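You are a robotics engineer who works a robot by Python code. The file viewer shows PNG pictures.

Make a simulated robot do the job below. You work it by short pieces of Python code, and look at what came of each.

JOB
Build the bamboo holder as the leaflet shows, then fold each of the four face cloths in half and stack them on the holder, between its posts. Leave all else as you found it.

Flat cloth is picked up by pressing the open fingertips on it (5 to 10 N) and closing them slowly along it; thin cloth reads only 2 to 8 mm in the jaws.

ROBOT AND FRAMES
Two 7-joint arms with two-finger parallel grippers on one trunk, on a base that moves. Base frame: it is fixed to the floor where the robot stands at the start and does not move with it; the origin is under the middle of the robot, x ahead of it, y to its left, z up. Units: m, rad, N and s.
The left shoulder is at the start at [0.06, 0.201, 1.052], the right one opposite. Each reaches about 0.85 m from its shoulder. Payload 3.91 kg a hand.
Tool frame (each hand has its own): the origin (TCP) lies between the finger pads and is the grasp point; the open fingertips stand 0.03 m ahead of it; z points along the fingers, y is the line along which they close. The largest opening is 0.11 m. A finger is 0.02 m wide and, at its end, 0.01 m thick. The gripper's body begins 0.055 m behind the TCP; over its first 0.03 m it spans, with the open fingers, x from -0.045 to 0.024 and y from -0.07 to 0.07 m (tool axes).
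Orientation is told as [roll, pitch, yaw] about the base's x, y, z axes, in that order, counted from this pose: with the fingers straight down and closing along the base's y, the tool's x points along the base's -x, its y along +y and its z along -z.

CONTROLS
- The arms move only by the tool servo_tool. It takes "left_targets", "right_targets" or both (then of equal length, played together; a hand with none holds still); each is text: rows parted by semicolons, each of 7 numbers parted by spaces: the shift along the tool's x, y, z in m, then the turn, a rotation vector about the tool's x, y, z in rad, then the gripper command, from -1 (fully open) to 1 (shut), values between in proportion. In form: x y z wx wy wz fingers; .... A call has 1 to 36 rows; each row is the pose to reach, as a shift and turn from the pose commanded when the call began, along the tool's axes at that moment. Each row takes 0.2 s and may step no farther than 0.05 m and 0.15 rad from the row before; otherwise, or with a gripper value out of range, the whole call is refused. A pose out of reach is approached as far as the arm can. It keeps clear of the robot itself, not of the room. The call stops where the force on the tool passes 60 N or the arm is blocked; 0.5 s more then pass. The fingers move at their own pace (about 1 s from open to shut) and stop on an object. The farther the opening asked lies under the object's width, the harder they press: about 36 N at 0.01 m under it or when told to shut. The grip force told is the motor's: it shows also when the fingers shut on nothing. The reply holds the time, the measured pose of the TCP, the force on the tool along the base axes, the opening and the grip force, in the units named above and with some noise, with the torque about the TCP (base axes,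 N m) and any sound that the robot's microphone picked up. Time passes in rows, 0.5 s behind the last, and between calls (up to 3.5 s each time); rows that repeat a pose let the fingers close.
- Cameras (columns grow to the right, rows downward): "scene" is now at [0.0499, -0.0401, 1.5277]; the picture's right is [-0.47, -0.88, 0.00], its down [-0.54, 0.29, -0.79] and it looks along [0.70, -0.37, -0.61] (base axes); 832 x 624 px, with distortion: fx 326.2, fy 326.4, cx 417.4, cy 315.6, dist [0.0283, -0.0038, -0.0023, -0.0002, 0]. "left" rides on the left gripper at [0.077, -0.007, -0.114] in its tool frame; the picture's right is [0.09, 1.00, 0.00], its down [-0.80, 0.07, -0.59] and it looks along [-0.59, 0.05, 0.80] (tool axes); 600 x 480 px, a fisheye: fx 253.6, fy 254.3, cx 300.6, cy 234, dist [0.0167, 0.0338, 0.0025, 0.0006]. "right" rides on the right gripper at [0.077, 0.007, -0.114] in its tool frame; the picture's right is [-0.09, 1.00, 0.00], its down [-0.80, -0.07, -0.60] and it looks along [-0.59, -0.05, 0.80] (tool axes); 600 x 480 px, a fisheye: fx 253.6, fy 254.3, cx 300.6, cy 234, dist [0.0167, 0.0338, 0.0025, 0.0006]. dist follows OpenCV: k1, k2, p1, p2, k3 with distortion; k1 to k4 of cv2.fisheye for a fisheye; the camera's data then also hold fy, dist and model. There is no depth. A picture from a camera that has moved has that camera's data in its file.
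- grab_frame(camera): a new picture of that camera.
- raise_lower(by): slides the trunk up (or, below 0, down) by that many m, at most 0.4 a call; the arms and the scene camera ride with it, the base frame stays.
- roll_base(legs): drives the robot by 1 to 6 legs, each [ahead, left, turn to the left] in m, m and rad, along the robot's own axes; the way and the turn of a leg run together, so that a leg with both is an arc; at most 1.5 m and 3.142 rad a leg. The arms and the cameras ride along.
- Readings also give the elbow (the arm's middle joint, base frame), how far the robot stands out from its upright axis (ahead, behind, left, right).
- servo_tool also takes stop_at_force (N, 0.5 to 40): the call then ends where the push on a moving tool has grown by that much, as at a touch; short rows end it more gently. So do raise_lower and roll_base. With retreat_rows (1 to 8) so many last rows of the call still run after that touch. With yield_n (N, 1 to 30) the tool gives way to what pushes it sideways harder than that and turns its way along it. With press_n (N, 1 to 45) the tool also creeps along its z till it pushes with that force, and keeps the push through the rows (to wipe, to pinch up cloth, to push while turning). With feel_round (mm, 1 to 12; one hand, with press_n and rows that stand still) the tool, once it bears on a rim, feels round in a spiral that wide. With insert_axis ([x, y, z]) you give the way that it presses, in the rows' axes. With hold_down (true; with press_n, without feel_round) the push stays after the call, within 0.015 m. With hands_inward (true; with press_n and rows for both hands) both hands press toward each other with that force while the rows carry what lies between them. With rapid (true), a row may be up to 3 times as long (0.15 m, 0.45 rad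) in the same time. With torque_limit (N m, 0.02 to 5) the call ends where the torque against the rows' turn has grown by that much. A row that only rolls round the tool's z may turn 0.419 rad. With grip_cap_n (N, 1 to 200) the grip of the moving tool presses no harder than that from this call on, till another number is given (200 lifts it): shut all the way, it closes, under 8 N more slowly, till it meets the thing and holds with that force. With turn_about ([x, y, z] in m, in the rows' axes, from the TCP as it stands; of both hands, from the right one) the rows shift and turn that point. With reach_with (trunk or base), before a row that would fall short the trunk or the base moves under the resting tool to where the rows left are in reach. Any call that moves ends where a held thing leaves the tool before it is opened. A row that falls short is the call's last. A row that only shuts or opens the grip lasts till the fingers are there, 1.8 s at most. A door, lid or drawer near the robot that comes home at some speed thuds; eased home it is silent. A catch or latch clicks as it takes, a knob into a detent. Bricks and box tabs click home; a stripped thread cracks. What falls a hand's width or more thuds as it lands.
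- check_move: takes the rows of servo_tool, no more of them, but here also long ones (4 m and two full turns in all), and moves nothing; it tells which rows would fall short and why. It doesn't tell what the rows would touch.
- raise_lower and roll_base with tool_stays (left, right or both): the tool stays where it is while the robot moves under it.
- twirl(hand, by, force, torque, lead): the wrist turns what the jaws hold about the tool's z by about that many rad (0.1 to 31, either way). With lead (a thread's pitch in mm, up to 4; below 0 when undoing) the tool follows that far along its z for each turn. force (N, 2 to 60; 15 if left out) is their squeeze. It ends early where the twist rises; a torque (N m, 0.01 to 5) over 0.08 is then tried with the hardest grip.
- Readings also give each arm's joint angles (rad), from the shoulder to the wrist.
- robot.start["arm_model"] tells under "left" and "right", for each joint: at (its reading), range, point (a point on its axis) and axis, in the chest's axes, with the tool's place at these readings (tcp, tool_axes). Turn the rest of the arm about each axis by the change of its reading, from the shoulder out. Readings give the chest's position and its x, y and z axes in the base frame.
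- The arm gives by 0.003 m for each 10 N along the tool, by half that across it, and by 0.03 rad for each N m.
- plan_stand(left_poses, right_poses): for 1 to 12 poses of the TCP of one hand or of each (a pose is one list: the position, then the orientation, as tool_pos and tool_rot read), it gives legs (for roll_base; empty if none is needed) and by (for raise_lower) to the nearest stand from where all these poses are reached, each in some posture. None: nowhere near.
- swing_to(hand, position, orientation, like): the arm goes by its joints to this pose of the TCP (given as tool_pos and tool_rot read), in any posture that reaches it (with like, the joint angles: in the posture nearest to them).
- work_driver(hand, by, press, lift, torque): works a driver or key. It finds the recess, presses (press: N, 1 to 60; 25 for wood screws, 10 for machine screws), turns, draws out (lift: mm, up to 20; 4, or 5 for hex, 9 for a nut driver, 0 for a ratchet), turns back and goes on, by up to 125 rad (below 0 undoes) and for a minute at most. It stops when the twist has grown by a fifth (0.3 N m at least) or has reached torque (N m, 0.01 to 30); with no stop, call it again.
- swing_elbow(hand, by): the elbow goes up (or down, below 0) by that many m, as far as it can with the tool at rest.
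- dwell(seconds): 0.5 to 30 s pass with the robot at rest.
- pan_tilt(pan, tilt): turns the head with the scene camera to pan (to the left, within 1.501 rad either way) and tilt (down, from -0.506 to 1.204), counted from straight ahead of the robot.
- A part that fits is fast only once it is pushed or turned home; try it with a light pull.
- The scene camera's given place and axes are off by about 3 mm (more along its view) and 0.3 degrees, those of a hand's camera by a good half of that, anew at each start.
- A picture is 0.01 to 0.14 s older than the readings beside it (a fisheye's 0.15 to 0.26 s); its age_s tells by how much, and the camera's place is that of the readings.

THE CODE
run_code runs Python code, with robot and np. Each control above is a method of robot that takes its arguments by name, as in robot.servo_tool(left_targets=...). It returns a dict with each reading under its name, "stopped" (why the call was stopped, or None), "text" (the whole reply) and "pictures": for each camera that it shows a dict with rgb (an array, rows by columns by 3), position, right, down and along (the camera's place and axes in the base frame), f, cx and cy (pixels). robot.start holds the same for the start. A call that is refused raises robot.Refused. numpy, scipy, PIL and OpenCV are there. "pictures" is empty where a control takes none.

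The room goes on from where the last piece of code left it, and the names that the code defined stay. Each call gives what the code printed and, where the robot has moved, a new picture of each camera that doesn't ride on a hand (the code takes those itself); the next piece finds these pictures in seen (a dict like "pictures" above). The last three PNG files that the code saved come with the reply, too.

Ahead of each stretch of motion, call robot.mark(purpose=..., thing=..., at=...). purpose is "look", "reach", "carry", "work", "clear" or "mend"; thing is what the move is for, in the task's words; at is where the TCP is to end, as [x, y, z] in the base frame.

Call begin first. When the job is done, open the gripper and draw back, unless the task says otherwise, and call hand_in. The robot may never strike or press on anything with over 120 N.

Request:
begin()

```text
The code runs in /workdir/runs/start0.
t: 0.0
left_tool_pos: [0.504, 0.2318, 0.9416]
left_tool_rot: [-0.003, 0.0, -0.004]
left_force: [0.0, 0.0, 0.0]
left_moment: [0.0, 0.0, 0.0]
left_finger_gap: 0.11
left_grip_force: 0.1
left_joint angles: [-0.059, 0.588, -0.072, 1.602, -0.374, 0.984, 0.209]
left_elbow: [0.247, 0.287, 1.32]
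right_tool_pos: [0.4975, -0.1287, 0.9696]
right_tool_rot: [0.0, 0.002, 0.0]
right_force: [0.0, 0.0, 0.0]
right_moment: [0.0, 0.0, 0.0]
right_finger_gap: 0.11
right_grip_force: 0.0
right_joint angles: [-0.131, 0.627, 0.169, 1.58, -0.494, 1.096, 0.538]
right_elbow: [0.256, -0.271, 1.318]
trunk travel left (down, up): [-0.496, 0.094]
robot x, y, heading: [-0.0031, 0.0018, 0.002]
stands out: [0.55, 0.29, 0.35, 0.34]
chest position: [0.0024, 0.0002, 1.0517]
chest axes: [[1.0, 0.0, -0.0022], [0.0, 1.0, -0.0002], [0.0022, 0.0002, 1.0]]
head pan, tilt: [-0.487, 0.66]
at 0 s; pictures: scene
```

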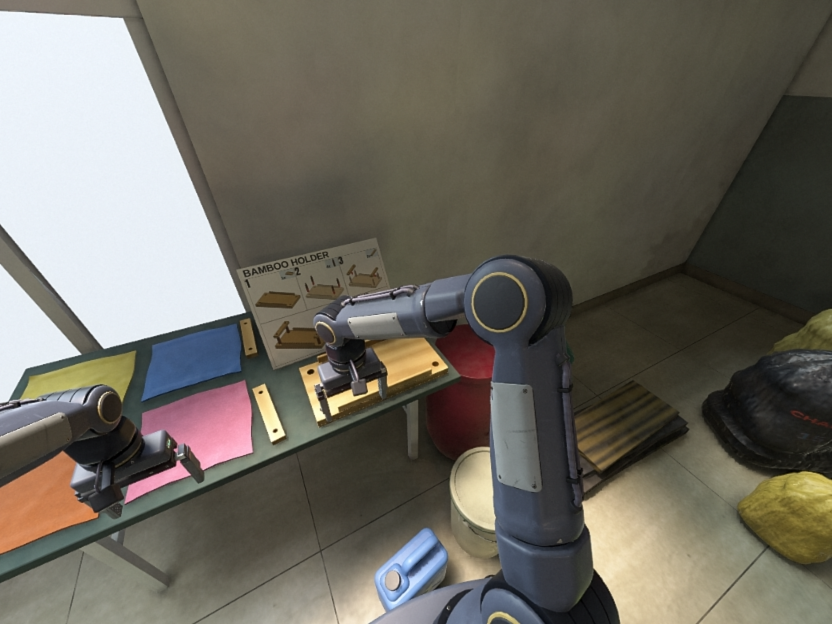

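```python
from PIL import Image
import cv2, json
print(robot.start.keys())
def save(p,name,scale=1,crop=None):
    im=Image.fromarray(p['rgb'] if isinstance(p,dict) else p)
    if crop: im=im.crop(crop)
    if scale!=1: im=im.resize((int(im.width*scale),int(im.height*scale)),Image.LANCZOS)
    im.save(name)
r=robot.grab_frame(camera='scene'); print(r.keys(), r['pictures']['scene'].keys())
S0=r['pictures']['scene']
L0=robot.grab_frame(camera='left')['pictures']['left']
R0=robot.grab_frame(camera='right')['pictures']['right']
print({k:v for k,v in S0.items() if k!='rgb'})
print({k:v for k,v in R0.items() if k!='rgb'})
save(S0,'a.png',4,(220,220,480,460)); save(L0,'l.png',2); save(R0,'r.png',2)
print(robot.start['arm_model'])
```

```text
dict_keys(['stopped', 'text', 't', 'left_tool_pos', 'left_tool_rot', 'left_force', 'left_moment', 'left_finger_gap', 'left_grip_force', 'left_joint angles', 'left_elbow', 'right_tool_pos', 'right_tool_rot', 'right_force', 'right_moment', 'right_finger_gap', 'right_grip_force', 'right_joint angles', 'right_elbow', 'trunk travel left (down, up)', 'robot x, y, heading', 'stands out', 'chest position', 'chest axes', 'head pan, tilt', 'pictures', 'arm_model'])
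dict_keys(['stopped', 'text', 'taken', 'pictures']) dict_keys(['position', 'right', 'down', 'along', 'f', 'cx', 'cy', 'fy', 'dist', 'model', 'age_s', 'rgb'])
{'position': array([ 0.0499, -0.0401,  1.5277]), 'right': array([-0.4677, -0.8839,  0.0012]), 'down': array([-0.5434,  0.2865, -0.7891]), 'along': array([ 0.6971, -0.3697, -0.6143]), 'f': 326.2, 'cx': 417.4, 'cy': 315.6, 'fy': 326.4, 'dist': array([ 0.0283, -0.0038, -0.0023, -0.0002,  0.    ]), 'model': 'radial', 'age_s': 0.051}
{'position': array([ 0.4207, -0.1214,  1.0849]), 'right': array([ 0.086 ,  0.9963, -0.0016]), 'down': array([ 0.8027, -0.0683,  0.5925]), 'along': array([ 0.5902, -0.0523, -0.8057]), 'f': 253.6, 'cx': 300.6, 'cy': 234.0, 'fy': 254.3, 'dist': array([0.0167, 0.0338, 0.0025, 0.0006]), 'model': 'fisheye', 'age_s': 0.224}
{'left': {'at': [-0.05917, 0.58748, -0.07069, 1.60186, -0.37263, 0.98437, 0.20926], 'range': [[-2.25147, 2.25147], [-1.46608, 2.05949], [-2.56563, 2.56563], [0.03491, 2.6529], [-2.86234, 2.86234], [-2.00713, 2.00713], [-3.00197, 3.00197]], 'point': [[0.058, 0.1461, -0.1508], [0.0576, 0.2012, 0.0004], [0.1136, 0.227, 0.0809], [0.2441, 0.2872, 0.2689], [0.3256, 0.2695, 0.2141], [0.4989, 0.232, 0.0975], [0.4992, 0.2318, 0.0275]], 'axis': [[-0.0021, 0.3427, 0.9394], [0.0599, 0.9378, -0.342], [-0.5516, -0.2545, -0.7944], [0.001, 0.9521, -0.3057], [-0.8166, 0.1772, 0.5493], [0.2111, 0.9775, -0.0015], [-0.0046, 0.0025, 1.0]], 'slides': [False, False, False, False, False, False, False], 'tcp': [0.4998, 0.2314, -0.1075], 'tool_axes': [[-1.0, 0.0034, -0.0046], [0.0034, 1.0, -0.0025], [0.0046, -0.0025, -1.0]]}, 'right': {'at': [-0.13107, 0.62622, 0.17017, 1.57865, -0.49463, 1.09659, 0.53756], 'range': [[-2.25147, 2.25147], [-1.46608, 2.05949], [-2.56563, 2.56563], [0.03491, 2.6529], [-2.86234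, 2.86234], [-2.00713, 2.00713], [-3.00197, 3.00197]], 'point': [[0.058, -0.1464, -0.1509], [0.0576, -0.2016, 0.0003], [0.1164, -0.2225, 0.0803], [0.2535, -0.2712, 0.2669], [0.3299, -0.2257, 0.2216], [0.4924, -0.1291, 0.1253], [0.4927, -0.1291, 0.0553]], 'axis': [[0.0021, 0.3431, -0.9393], [-0.1315, 0.9312, 0.3398], [0.5793, -0.206, 0.7887], [-0.2658, 0.8669, 0.4217], [0.766, 0.4555, -0.4537], [-0.5118, 0.8591, -0.0015], [0.0036, 0.0004, -1.0]], 'slides': [False, False, False, False, False, False, False], 'tcp': [0.4932, -0.129, -0.0797], 'tool_axes': [[-1.0, 0.0003, -0.0036], [0.0003, 1.0, 0.0004], [0.0036, 0.0004, -1.0]]}}
at 0 s; pictures: a.png, l.png, r.png
```

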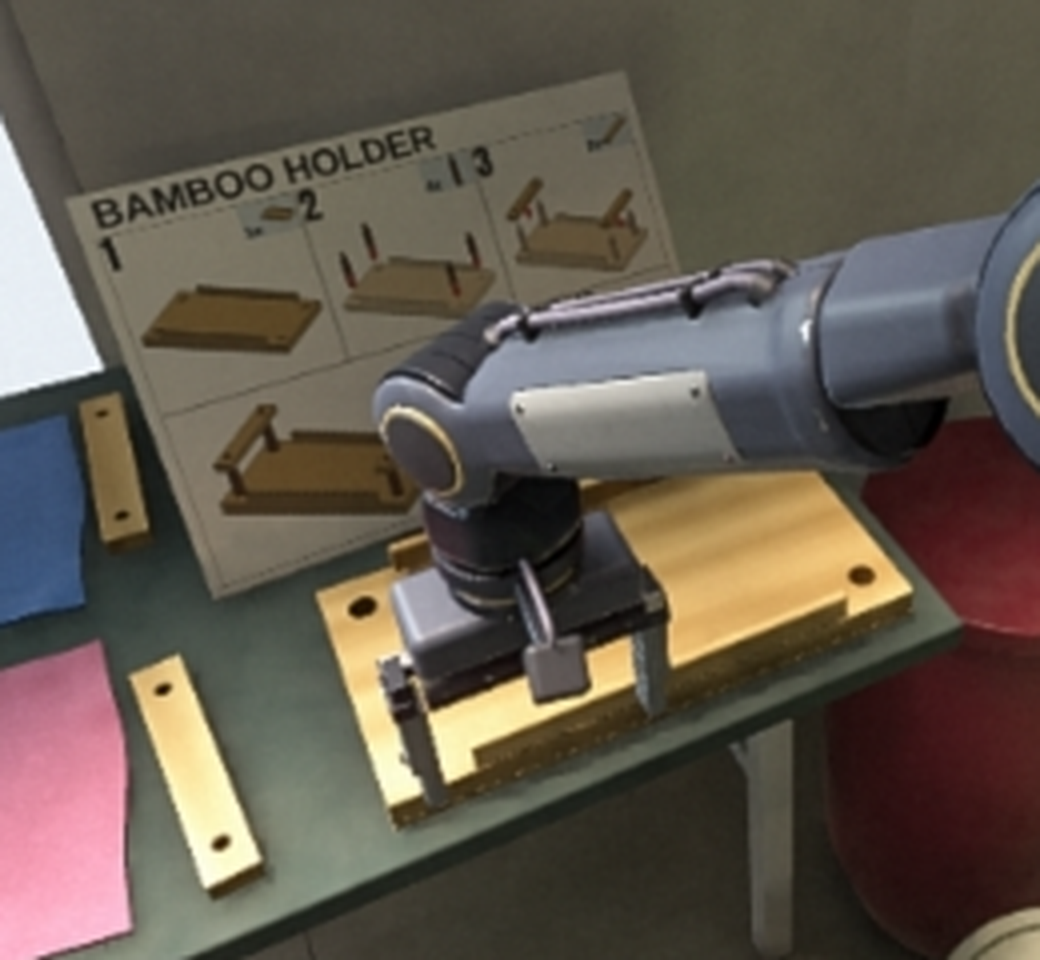

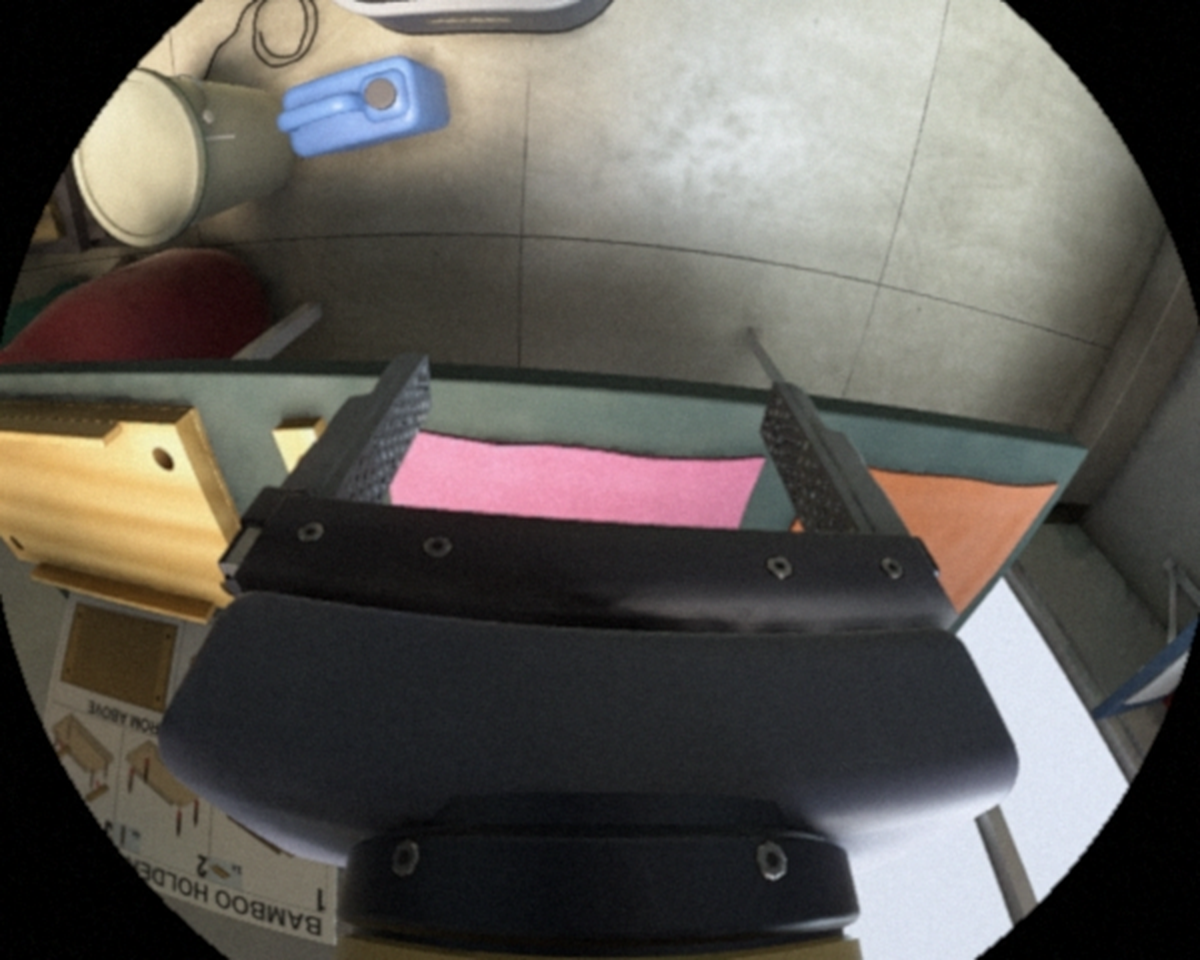

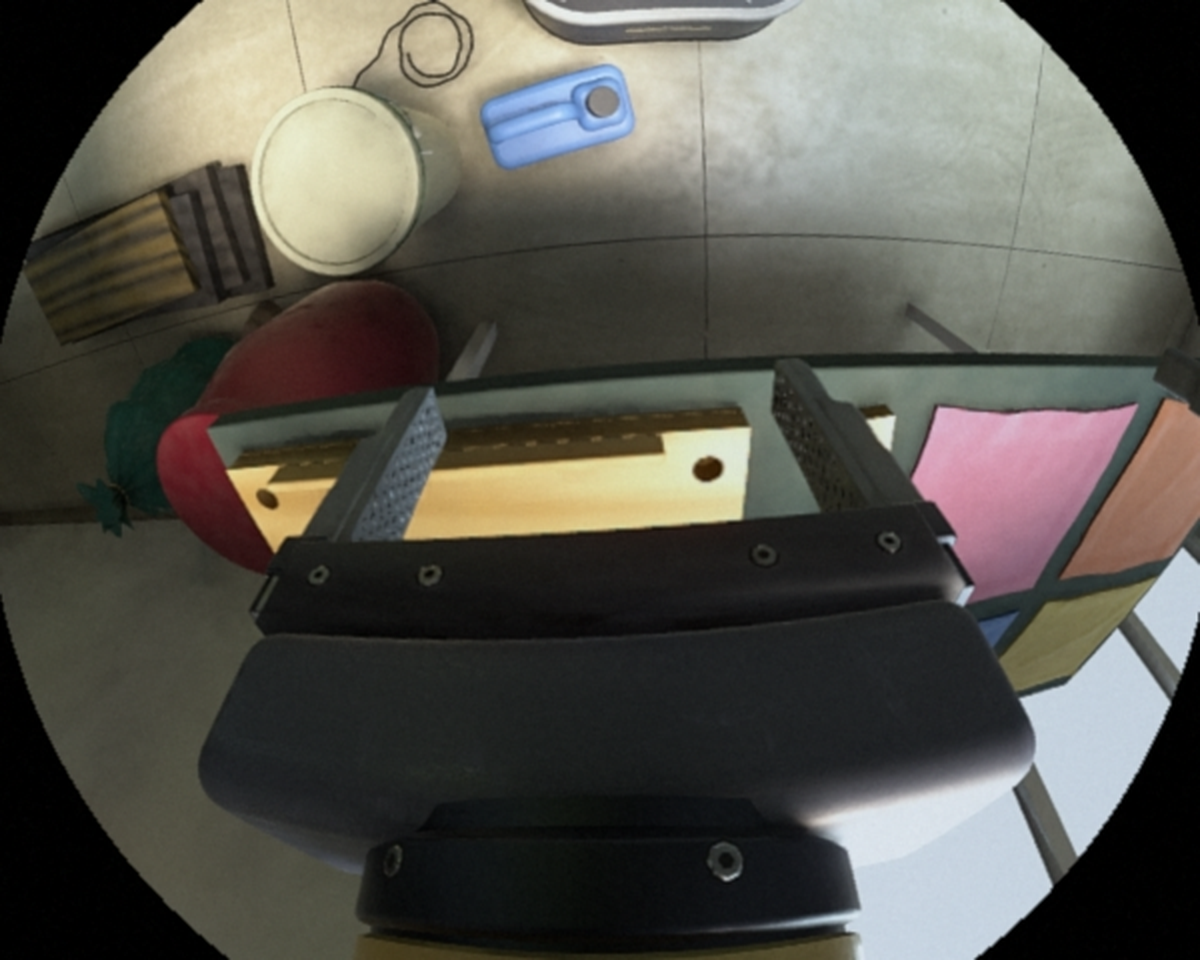

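```python
from scipy.spatial.transform import Rotation as Rot
from scipy.optimize import least_squares
np.set_printoptions(precision=4,suppress=True,linewidth=160)
def Kof(p): return np.array([[p['f'],0,p['cx']],[0,p['fy'],p['cy']],[0,0,1.]])
def Rof(p): return np.array([p['right'],p['down'],p['along']]).T
def ray(p,uv):
    uv=np.array(uv,float).reshape(-1,1,2)
    if p['model']=='fisheye':
        x=(uv[:,0,0]-p['cx'])/p['f']; y=(uv[:,0,1]-p['cy'])/p['fy']
        td=np.hypot(x,y); th=td.copy(); k=p['dist']
        for _ in range(30):
            f=th*(1+k[0]*th**2+k[1]*th**4+k[2]*th**6+k[3]*th**8)-td
            df=1+3*k[0]*th**2+5*k[1]*th**4+7*k[2]*th**6+9*k[3]*th**8
            th-=f/df
        s=np.sin(th)/np.maximum(td,1e-9)
        d=np.stack([x*s,y*s,np.cos(th)],1)
    else:
        n=cv2.undistortPointsIter(uv,Kof(p),np.array(p['dist']),None,None,(3,50,1e-9))[:,0]
        d=np.c_[n,np.ones(len(n))]
    d=d@Rof(p).T
    return d/np.linalg.norm(d,axis=1,keepdims=True)
def proj(p,P):
    P=np.array(P,float).reshape(-1,3)
    c=(P-p['position'])@Rof(p)
    if p['model']=='fisheye':
        r=np.hypot(c[:,0],c[:,1]); th=np.arctan2(r,c[:,2]); k=p['dist']
        td=th*(1+k[0]*th**2+k[1]*th**4+k[2]*th**6+k[3]*th**8)
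        s=td/np.maximum(r,1e-12)
        return np.c_[p['f']*c[:,0]*s+p['cx'],p['fy']*c[:,1]*s+p['cy']]
    x=c[:,0]/c[:,2]; y=c[:,1]/c[:,2]; r2=x*x+y*y; k1,k2,p1,p2,k3=p['dist']
    g=1+k1*r2+k2*r2**2+k3*r2**3
    xd=x*g+2*p1*x*y+p2*(r2+2*x*x); yd=y*g+p1*(r2+2*y*y)+2*p2*x*y
    return np.c_[p['f']*xd+p['cx'],p['fy']*yd+p['cy']]
def onz(p,uv,z):
    d=ray(p,uv); t=(z-p['position'][2])/d[:,2]
    return p['position']+d*t[:,None]
def tri(obs):
    A=np.zeros((3,3));b=np.zeros(3)
    for p,uv in obs:
        d=ray(p,uv)[0]; M=np.eye(3)-np.outer(d,d); A+=M; b+=M@p['position']
    X=np.linalg.solve(A,b)
    return X,[np.round(proj(p,X)[0]-uv,1) for p,uv in obs]
def ortho(p,x0,x1,y0,y1,z,res=0.001,grid=0.05):
    # top view: up = +x, left=+y
    xs=np.arange(x1,x0,-res); ys=np.arange(y1,y0,-res)
    X,Y=np.meshgrid(xs,ys,indexing='ij')
    uv=proj(p,np.c_[X.ravel(),Y.ravel(),np.full(X.size,z)]).astype(np.float32)
    im=cv2.remap(p['rgb'],uv[:,0].reshape(X.shape),uv[:,1].reshape(X.shape),cv2.INTER_CUBIC).copy()
    if grid:
        for x in np.arange(np.ceil(x0/grid)*grid,x1,grid):
            i=int(round((x1-x)/res)); cv2.line(im,(0,i),(12,i),(255,255,255),1); cv2.putText(im,'%.2f'%x,(14,i+4),0,0.4,(255,255,255),1)
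            for y in np.arange(np.ceil(y0/grid)*grid,y1,grid):
                j=int(round((y1-y)/res)); cv2.drawMarker(im,(j,i),(0,255,255),0,5,1)
        for y in np.arange(np.ceil(y0/grid)*grid,y1,grid):
            j=int(round((y1-y)/res)); cv2.line(im,(j,0),(j,12),(255,255,255),1); cv2.putText(im,'%.2f'%y,(j-16,24),0,0.4,(255,255,255),1)
    return im
def grab(c,n=1):
    ps=[robot.grab_frame(camera=c)['pictures'][c] for _ in range(n)]
    p=dict(ps[-1]); 
    if n>1: p['rgb']=np.mean([q['rgb'].astype(float) for q in ps],0).round().astype(np.uint8)
    return p
S0=grab('scene',4);L0=grab('left',4);R0=grab('right',4)
robot.mark(purpose='look',thing='posts of the bamboo holder and the face cloths',at=[0.504,0.232,0.942])
r=robot.pan_tilt(pan=0.25,tilt=0.75)
print(r['text'])
```

```text
t: 1.5
left_tool_pos: [0.5037, 0.2316, 0.9419]
left_tool_rot: [-0.003, 0.002, -0.004]
left_force: [-0.1, 0.2, 0.1]
left_moment: [-0.02, -0.01, 0.0]
left_finger_gap: 0.11
left_grip_force: 0.0
left_joint angles: [-0.059, 0.586, -0.07, 1.602, -0.372, 0.986, 0.209]
left_elbow: [0.247, 0.287, 1.32]
right_tool_pos: [0.4972, -0.1289, 0.9699]
right_tool_rot: [0.0, 0.002, 0.0]
right_force: [0.0, 0.0, -0.2]
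right_moment: [0.0, 0.0, 0.0]
right_finger_gap: 0.11
right_grip_force: 0.0
right_joint angles: [-0.131, 0.625, 0.171, 1.58, -0.494, 1.098, 0.538]
right_elbow: [0.256, -0.271, 1.318]
trunk travel left (down, up): [-0.496, 0.094]
robot x, y, heading: [-0.0031, 0.0018, 0.002]
stands out: [0.55, 0.29, 0.35, 0.34]
chest position: [0.0024, 0.0002, 1.0517]
chest axes: [[1.0, 0.0, -0.0022], [0.0, 1.0, -0.0002], [0.0022, 0.0002, 1.0]]
head pan, tilt: [0.25, 0.75]
at 1 s; pictures: scene
```

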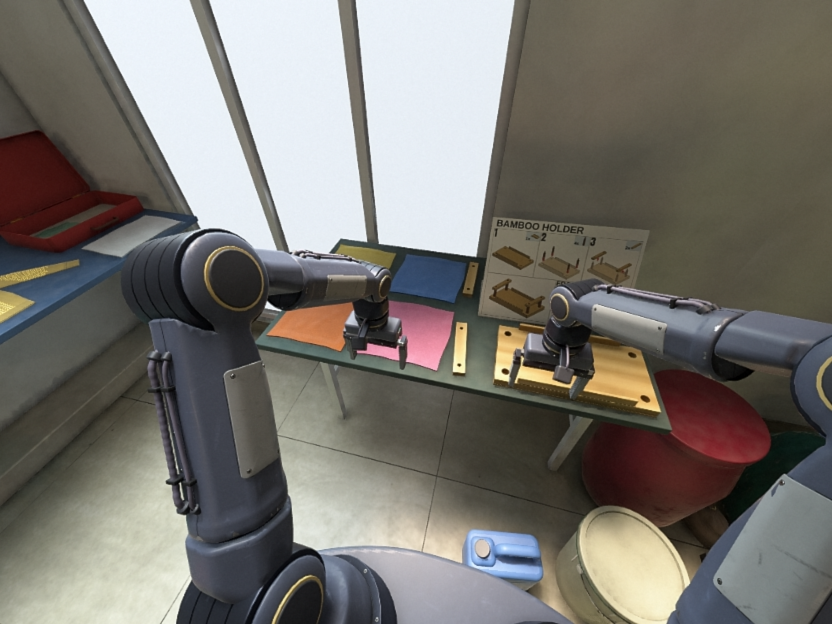

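```python
S1=grab('scene',6)
save(S1,'a.png',5,(460,200,690,440)); save(S1,'b.png',4,(240,220,500,400)); save(S1,'c.png',4,(0,120,240,360))
```

```text
at 1 s; pictures: a.png, b.png, c.png
```

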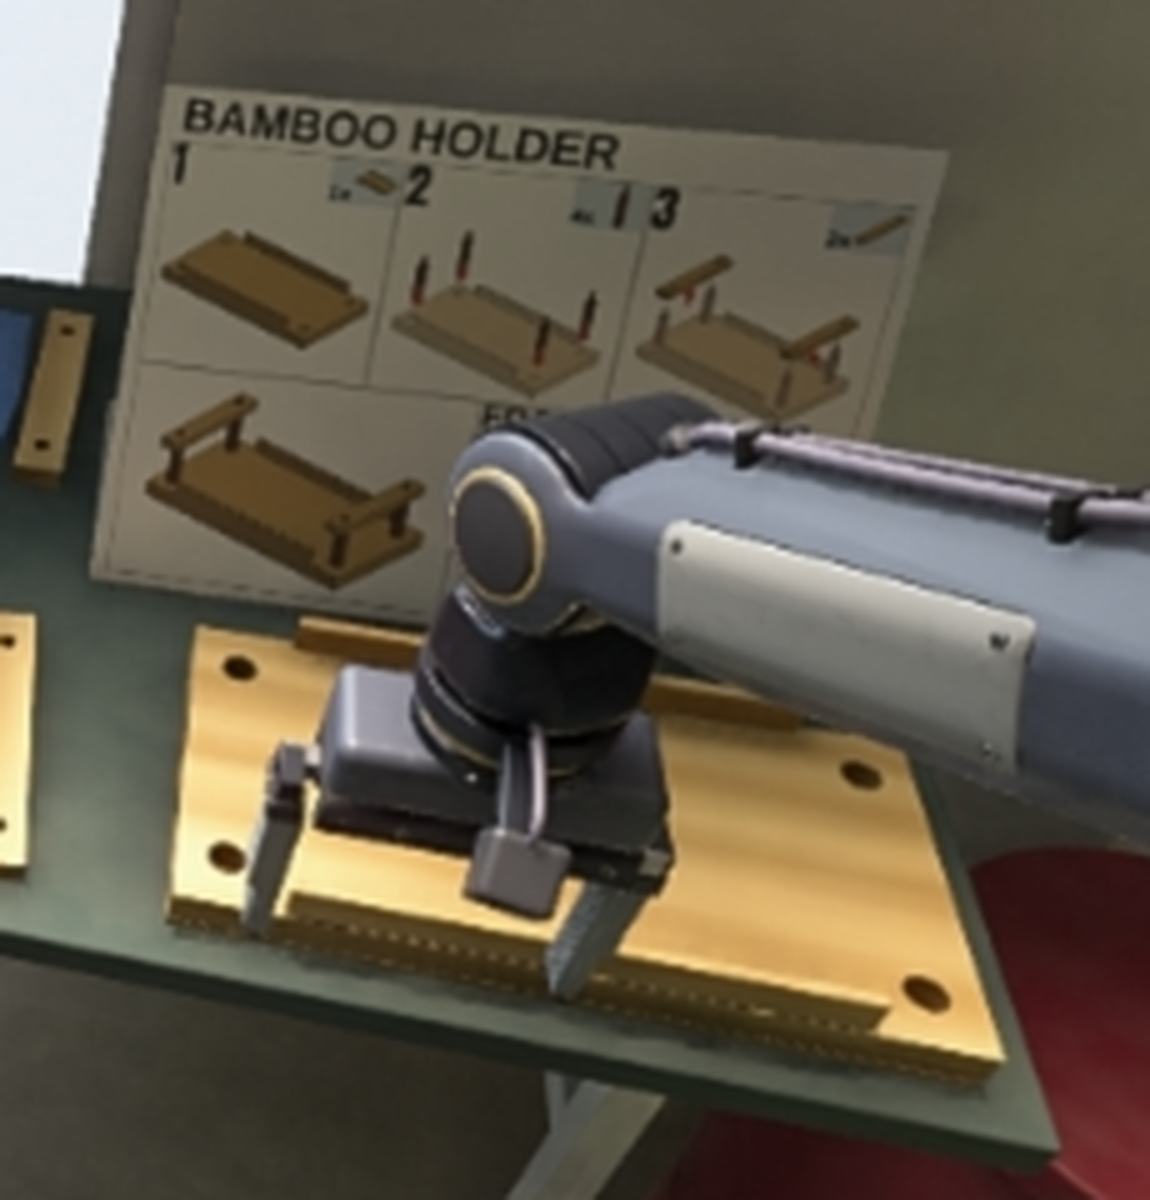

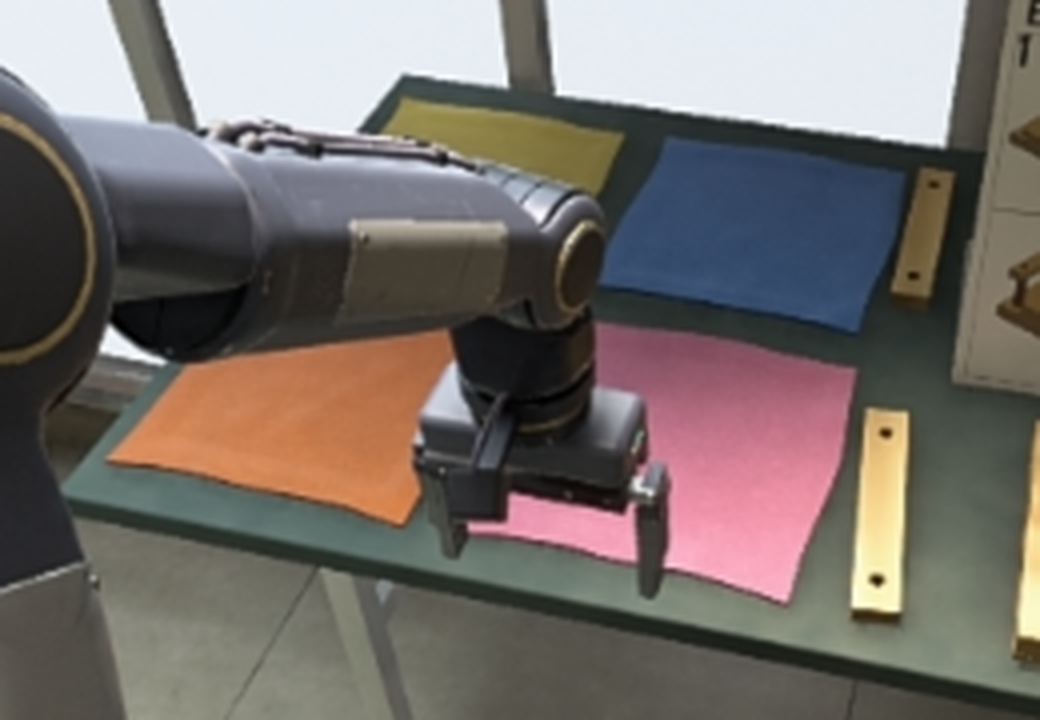

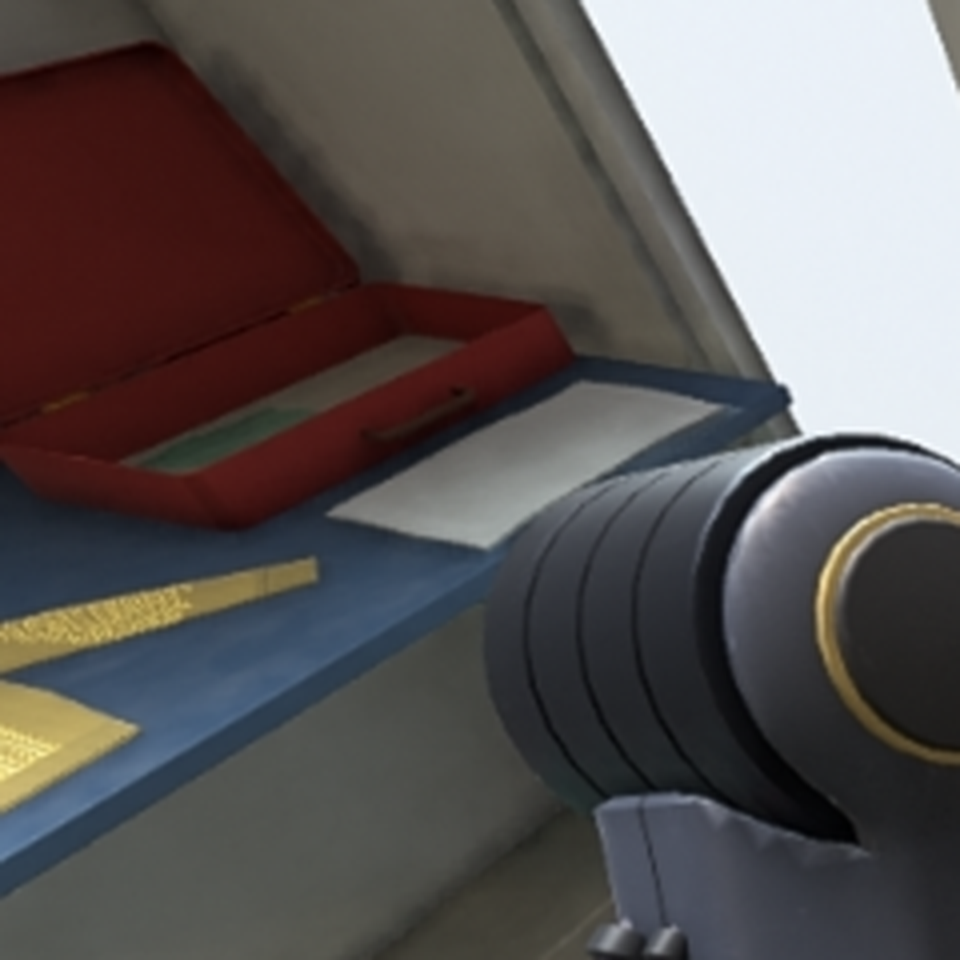

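```python
def c5(x,y): return (460+(x+.5)/5-.5,200+(y+.5)/5-.5)
def c4(x,y): return (220+(x+.5)/4-.5,220+(y+.5)/4-.5)
def h2(x,y): return ((x+.5)/2-.5,(y+.5)/2-.5)
print('hole near-left',tri([(S1,c5(228,857)),(R0,h2(708,468)),(L0,h2(163,458))]))
print('hole near-right',tri([(S1,c5(927,993)),(R0,h2(267,498)),(S0,c4(861,575))]))
print('table corner near right',tri([(S1,c5(1058,1150)),(R0,h2(207,428)),(S0,c4(962,625))]))
print('table corner near left',tri([(S1,(240+60/4,220+492/4)),(L0,h2(1088,450))]))
print('pink corner',tri([(S1,(240+788/4,220+602/4)),(L0,h2(418,432)),(R0,h2(937,406))]))
def persp(p,look,up,fov,W=1000,H=800):
    f=W/2/np.tan(np.radians(fov/2)); a=np.array(look)-p['position']; a/=np.linalg.norm(a)
    rt=np.cross(a,up); rt/=np.linalg.norm(rt); dn=np.cross(a,rt)
    u,v=np.meshgrid(np.arange(W)-W/2,np.arange(H)-H/2)
    P=p['position']+(a*f+u[...,None]*rt+v[...,None]*dn).reshape(-1,3)/f
    uv=proj(p,P).astype(np.float32)
    im=cv2.remap(p['rgb'],uv[:,0].reshape(H,W),uv[:,1].reshape(H,W),cv2.INTER_CUBIC)
    return dict(rgb=im,position=p['position'],right=rt,down=dn,along=a,f=f,fy=f,cx=W/2,cy=H/2,dist=np.zeros(5),model='radial')
v=persp(L0,[0.85,-0.25,0.8],[0,0,1],60); v['rgb']=np.clip(v['rgb']*1.8,0,255).astype(np.uint8); save(v,'a.png')
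```

```text
hole near-left (array([ 0.6149, -0.0712,  0.8288]), [array([-0.5,  1.1]), array([-0.4,  0.9]), array([-0.3,  1.3])])
hole near-right (array([ 0.6212, -0.4027,  0.8236]), [array([-0.6,  0.7]), array([-0.2,  1.5]), array([0.2, 0. ])])
table corner near right (array([ 0.5657, -0.4564,  0.7971]), [array([-0.5,  0.9]), array([-0.3,  0.9]), array([-0.1, -0.2])])
table corner near left (array([0.5618, 0.6417, 0.8009]), [array([-0. ,  0.8]), array([0.2, 1.3])])
pink corner (array([0.6046, 0.1151, 0.7878]), [array([-3.5,  0.1]), array([-4.6, -0.8]), array([-2.8,  2. ])])
at 1 s; pictures: a.png
```

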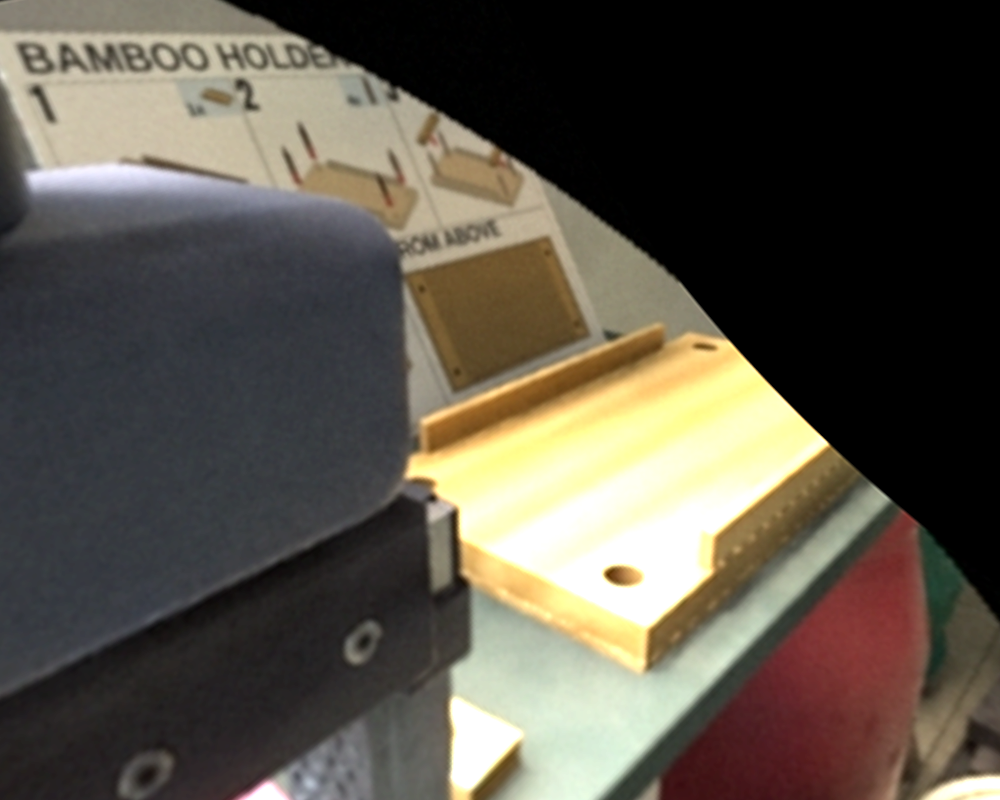

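```python
a=ortho(S1,0.5,1.25,-0.55,0.75,0.80,0.001,0.1); save(a,'a.png')
a=ortho(S0,0.5,1.25,-0.55,0.75,0.80,0.001,0.1); save(a,'b.png')
a=ortho(R0,0.5,1.25,-0.55,0.75,0.80,0.001,0.1); save(a,'c.png')
```

```text
at 1 s; pictures: a.png, b.png, c.png
```

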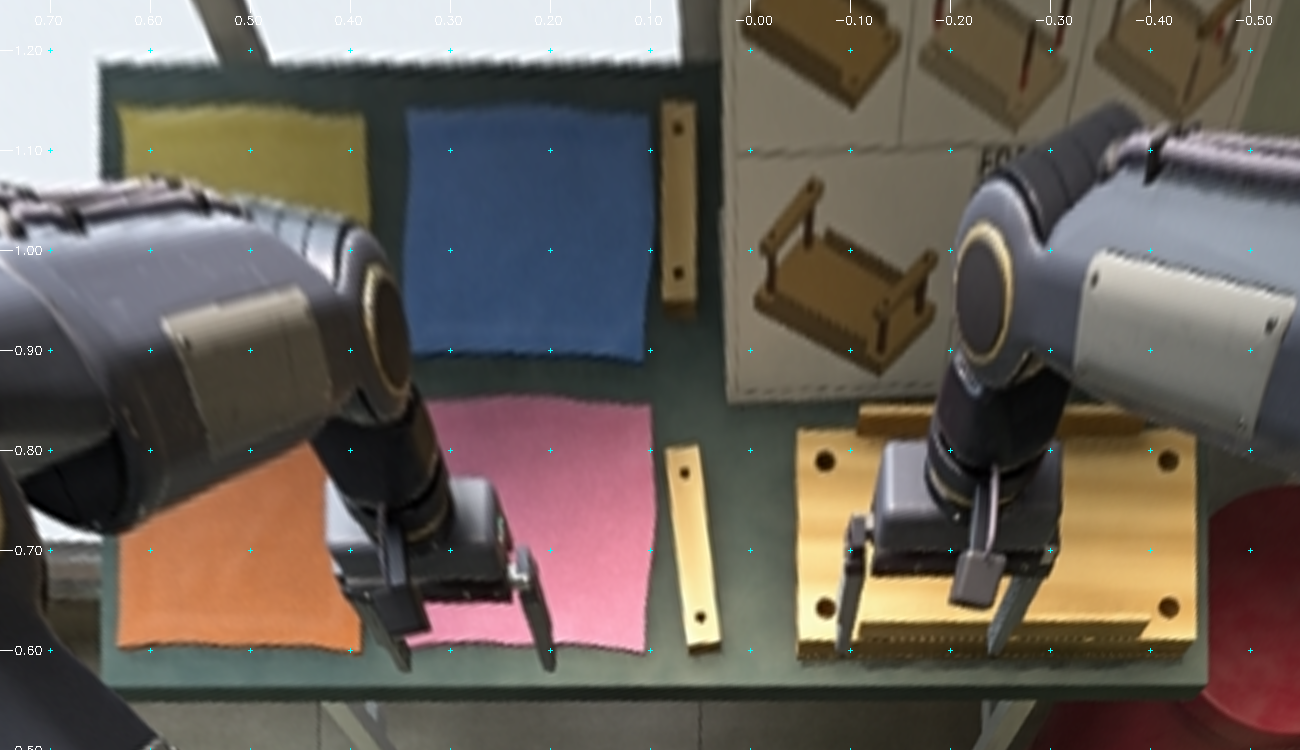

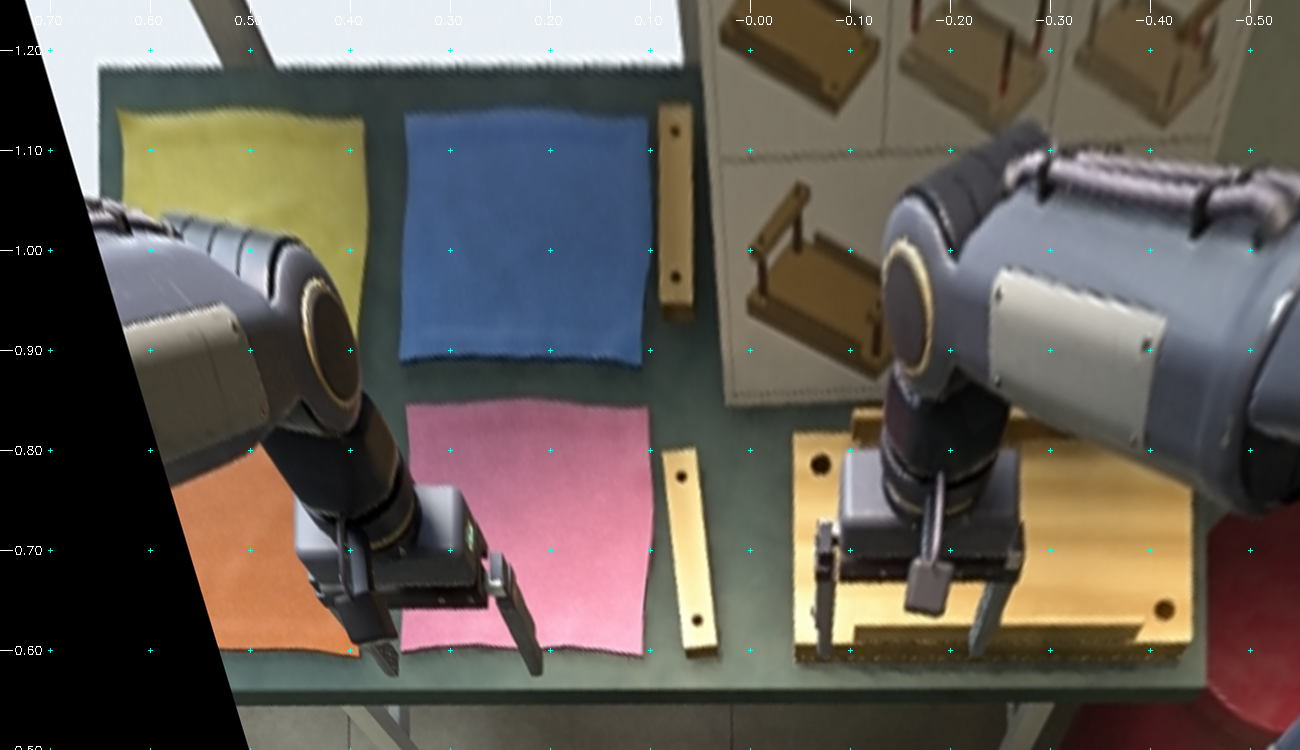

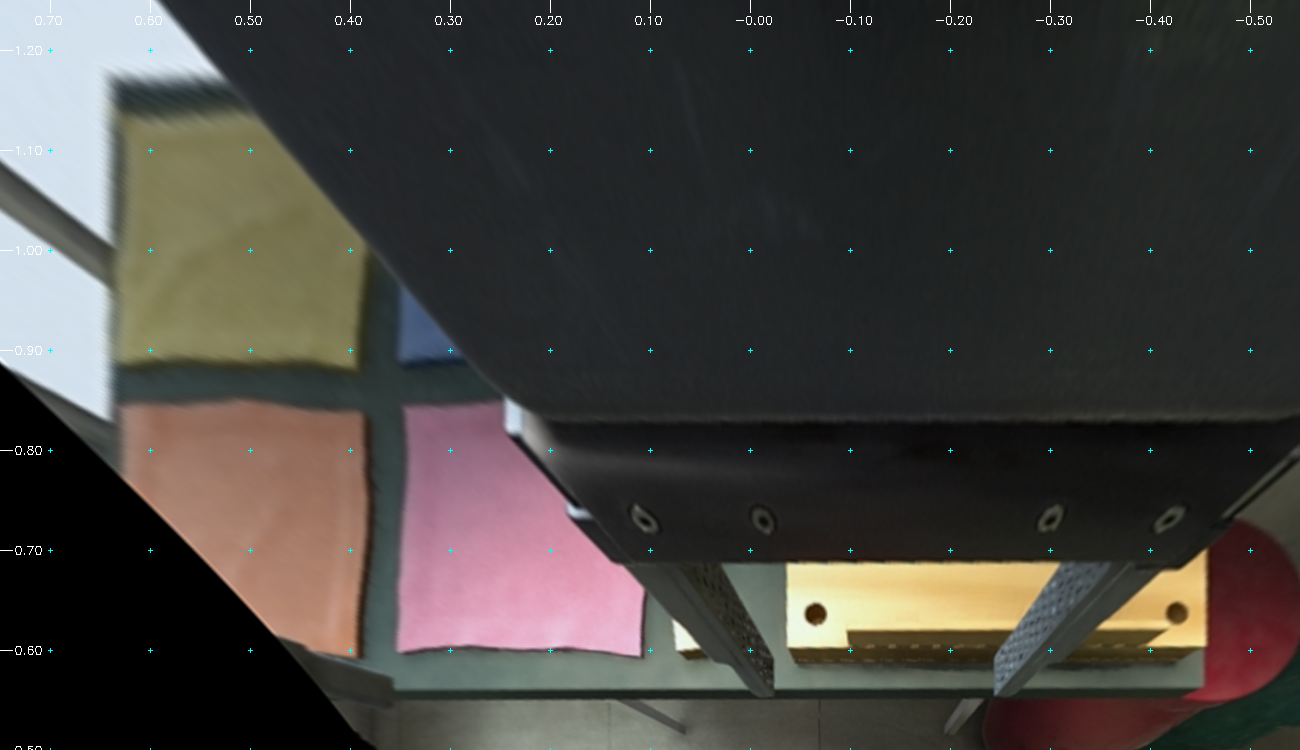

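```python
robot.mark(purpose='look',thing='posts of the bamboo holder',at=[0.504,0.232,0.942])
r=robot.pan_tilt(pan=1.35,tilt=0.7)
S2=grab('scene',4)
save(S2,'a.png',2)
print(tri([(S1,c5(165,85)),(S0,c4(67,198))]),tri([(S1,c5(948,150)),(S0,c4(625,72))]),tri([(S1,c5(92,578)),(S0,c4(217,598))]))
```

```text
(array([0.9887, 0.0291, 1.0687]), [array([-0. ,  0.2]), array([-0.1, -0.1])]) (array([ 0.9976, -0.3882,  1.0728]), [array([-0.1,  0.6]), array([-0.2, -0.4])]) (array([0.8285, 0.0212, 0.8162]), [array([-0. ,  0.3]), array([-0.1, -0.2])])
at 3 s; pictures: scene, a.png
```

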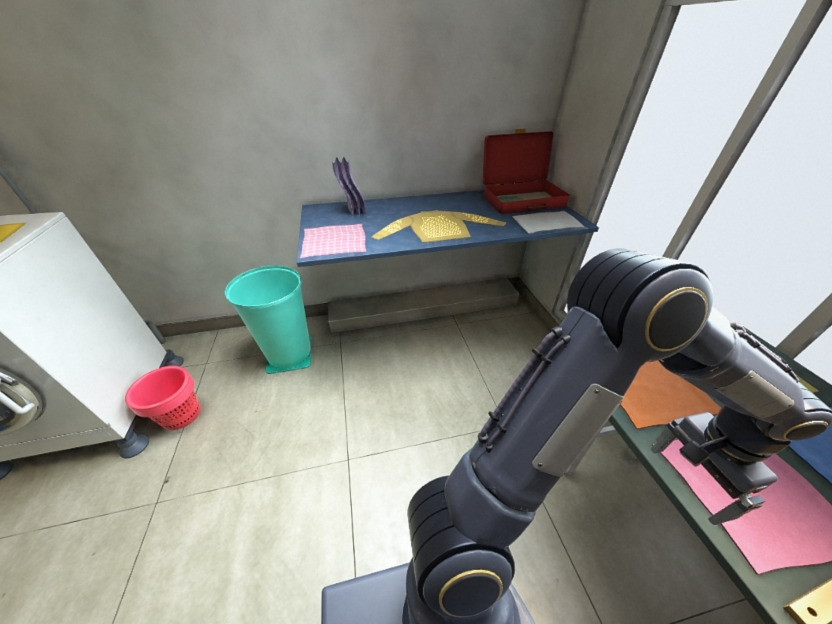

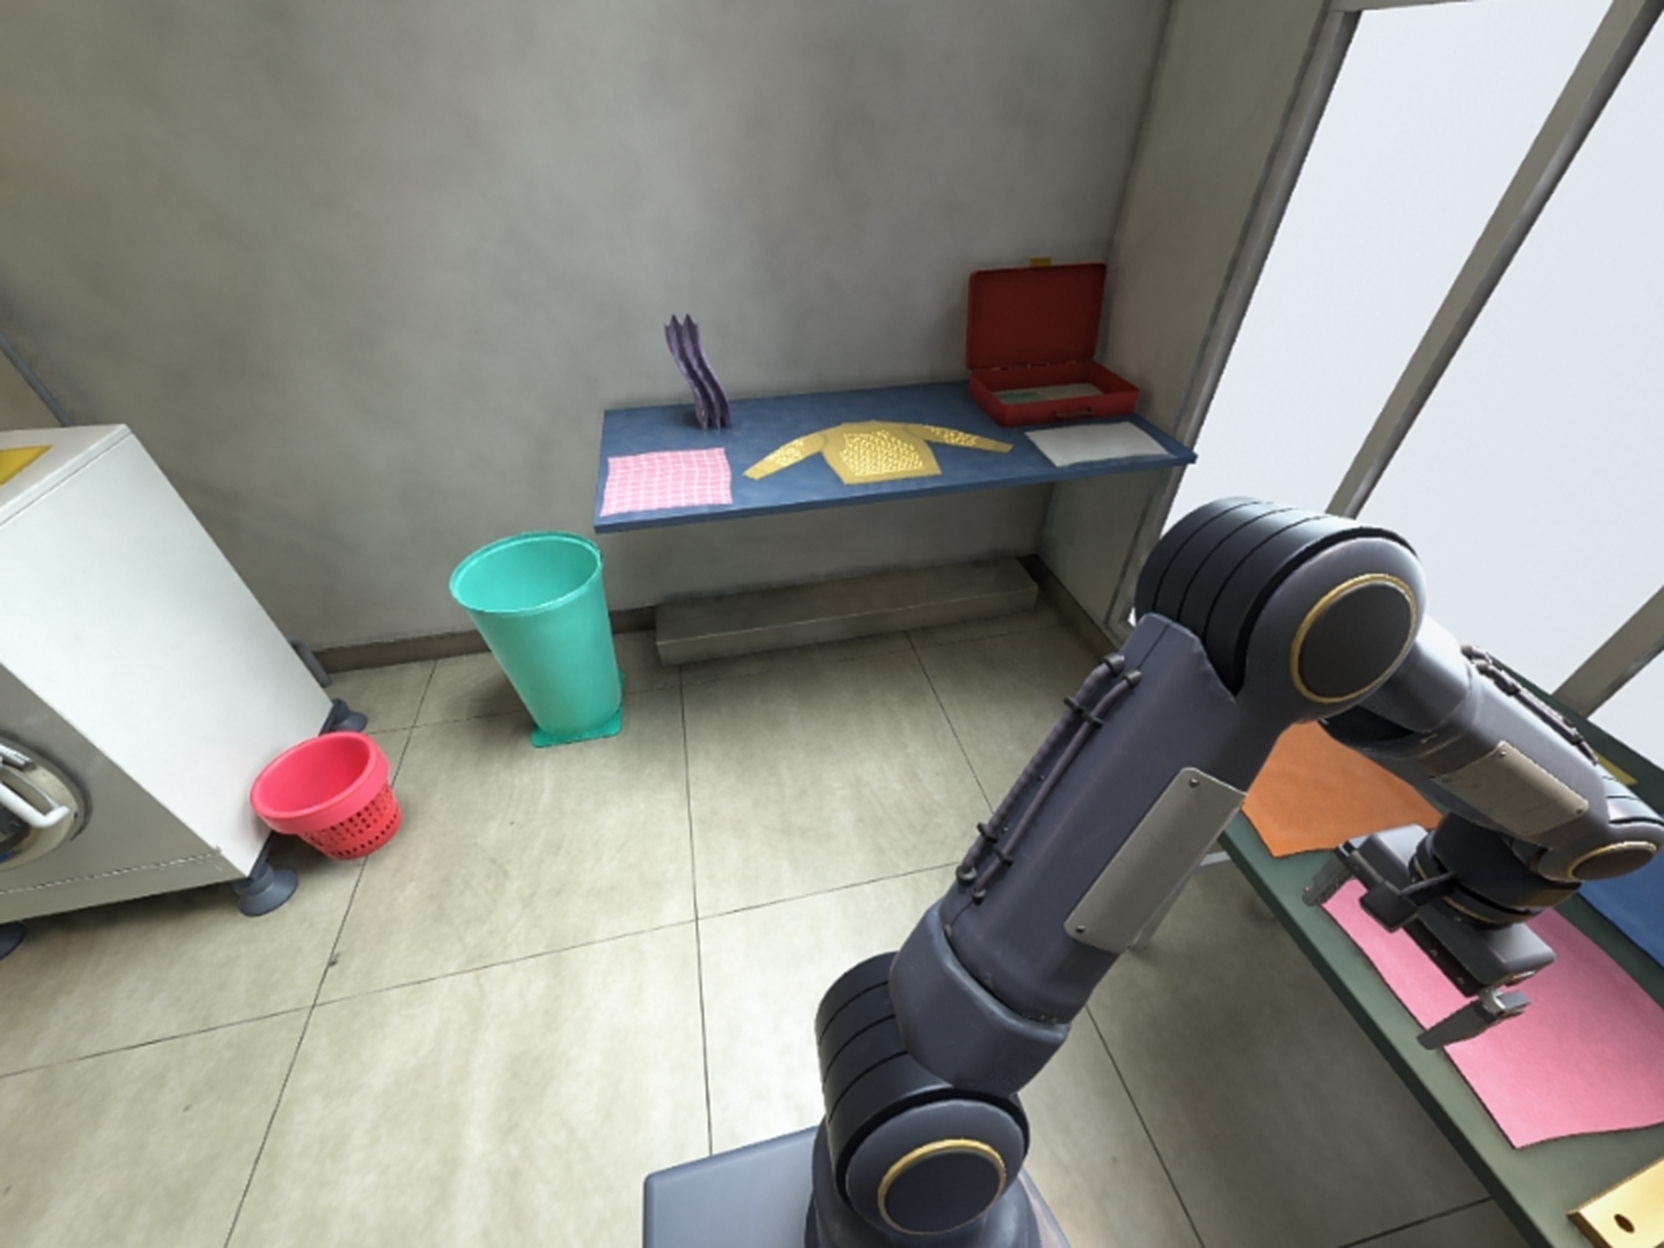

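```python
a=ortho(R0,-0.1,1.3,-1.0,1.0,0.0,0.002,0.1); b=ortho(L0,-0.1,1.3,-1.0,1.0,0.0,0.002,0.1); c=ortho(S1,-0.1,1.3,-1.0,1.0,0.0,0.002,0.1)
save(a,'a.png');save(b,'b.png');save(c,'c.png')
print('can cap',tri([(R0,h2(602,102)),(L0,h2(380,93)),(S1,(482,549)),(S0,(393,580))]))
print('bucket centre',tri([(R0,h2(337,180)),(L0,h2(135,160)),(S1,(634,565))]))
print('leg L foot',tri([(R0,h2(909,310)),(L0,h2(750,330)),(S1,(345,417)),(S0,(166,583))]))
print('leg R foot',tri([(R0,h2(488,325)),(L0,h2(313,310)),(S1,(553,467)),(S0,(413,458))]))
print('bench corners',tri([(S1,(197,218)),(S2,(597,228))]))
```

```text
can cap (array([ 0.3564, -0.1172,  0.2434]), [array([-0.1, -0.6]), array([0.2, 0.4]), array([0.2, 0.3]), array([-0.3, -0.4])])
bucket centre (array([ 0.4075, -0.5225,  0.3435]), [array([-3.1,  0.6]), array([ 0.8, -0.5]), array([-3.1, -1.3])])
leg L foot (array([0.7902, 0.587 , 0.0172]), [array([ 0.4, -1.1]), array([0.6, 1.7]), array([-0.2,  0.1]), array([ 2.4, -0.8])])
leg R foot (array([ 0.7855, -0.4088,  0.0284]), [array([-0.1,  1. ]), array([ 0. , -1.4]), array([-1.1,  0.4]), array([ 0.2, -1.2])])
bench corners (array([1.25  , 1.4394, 0.7602]), [array([-0.3, -0.5]), array([-0.2,  0.5])])
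at 3 s; pictures: a.png, b.png, c.png
```

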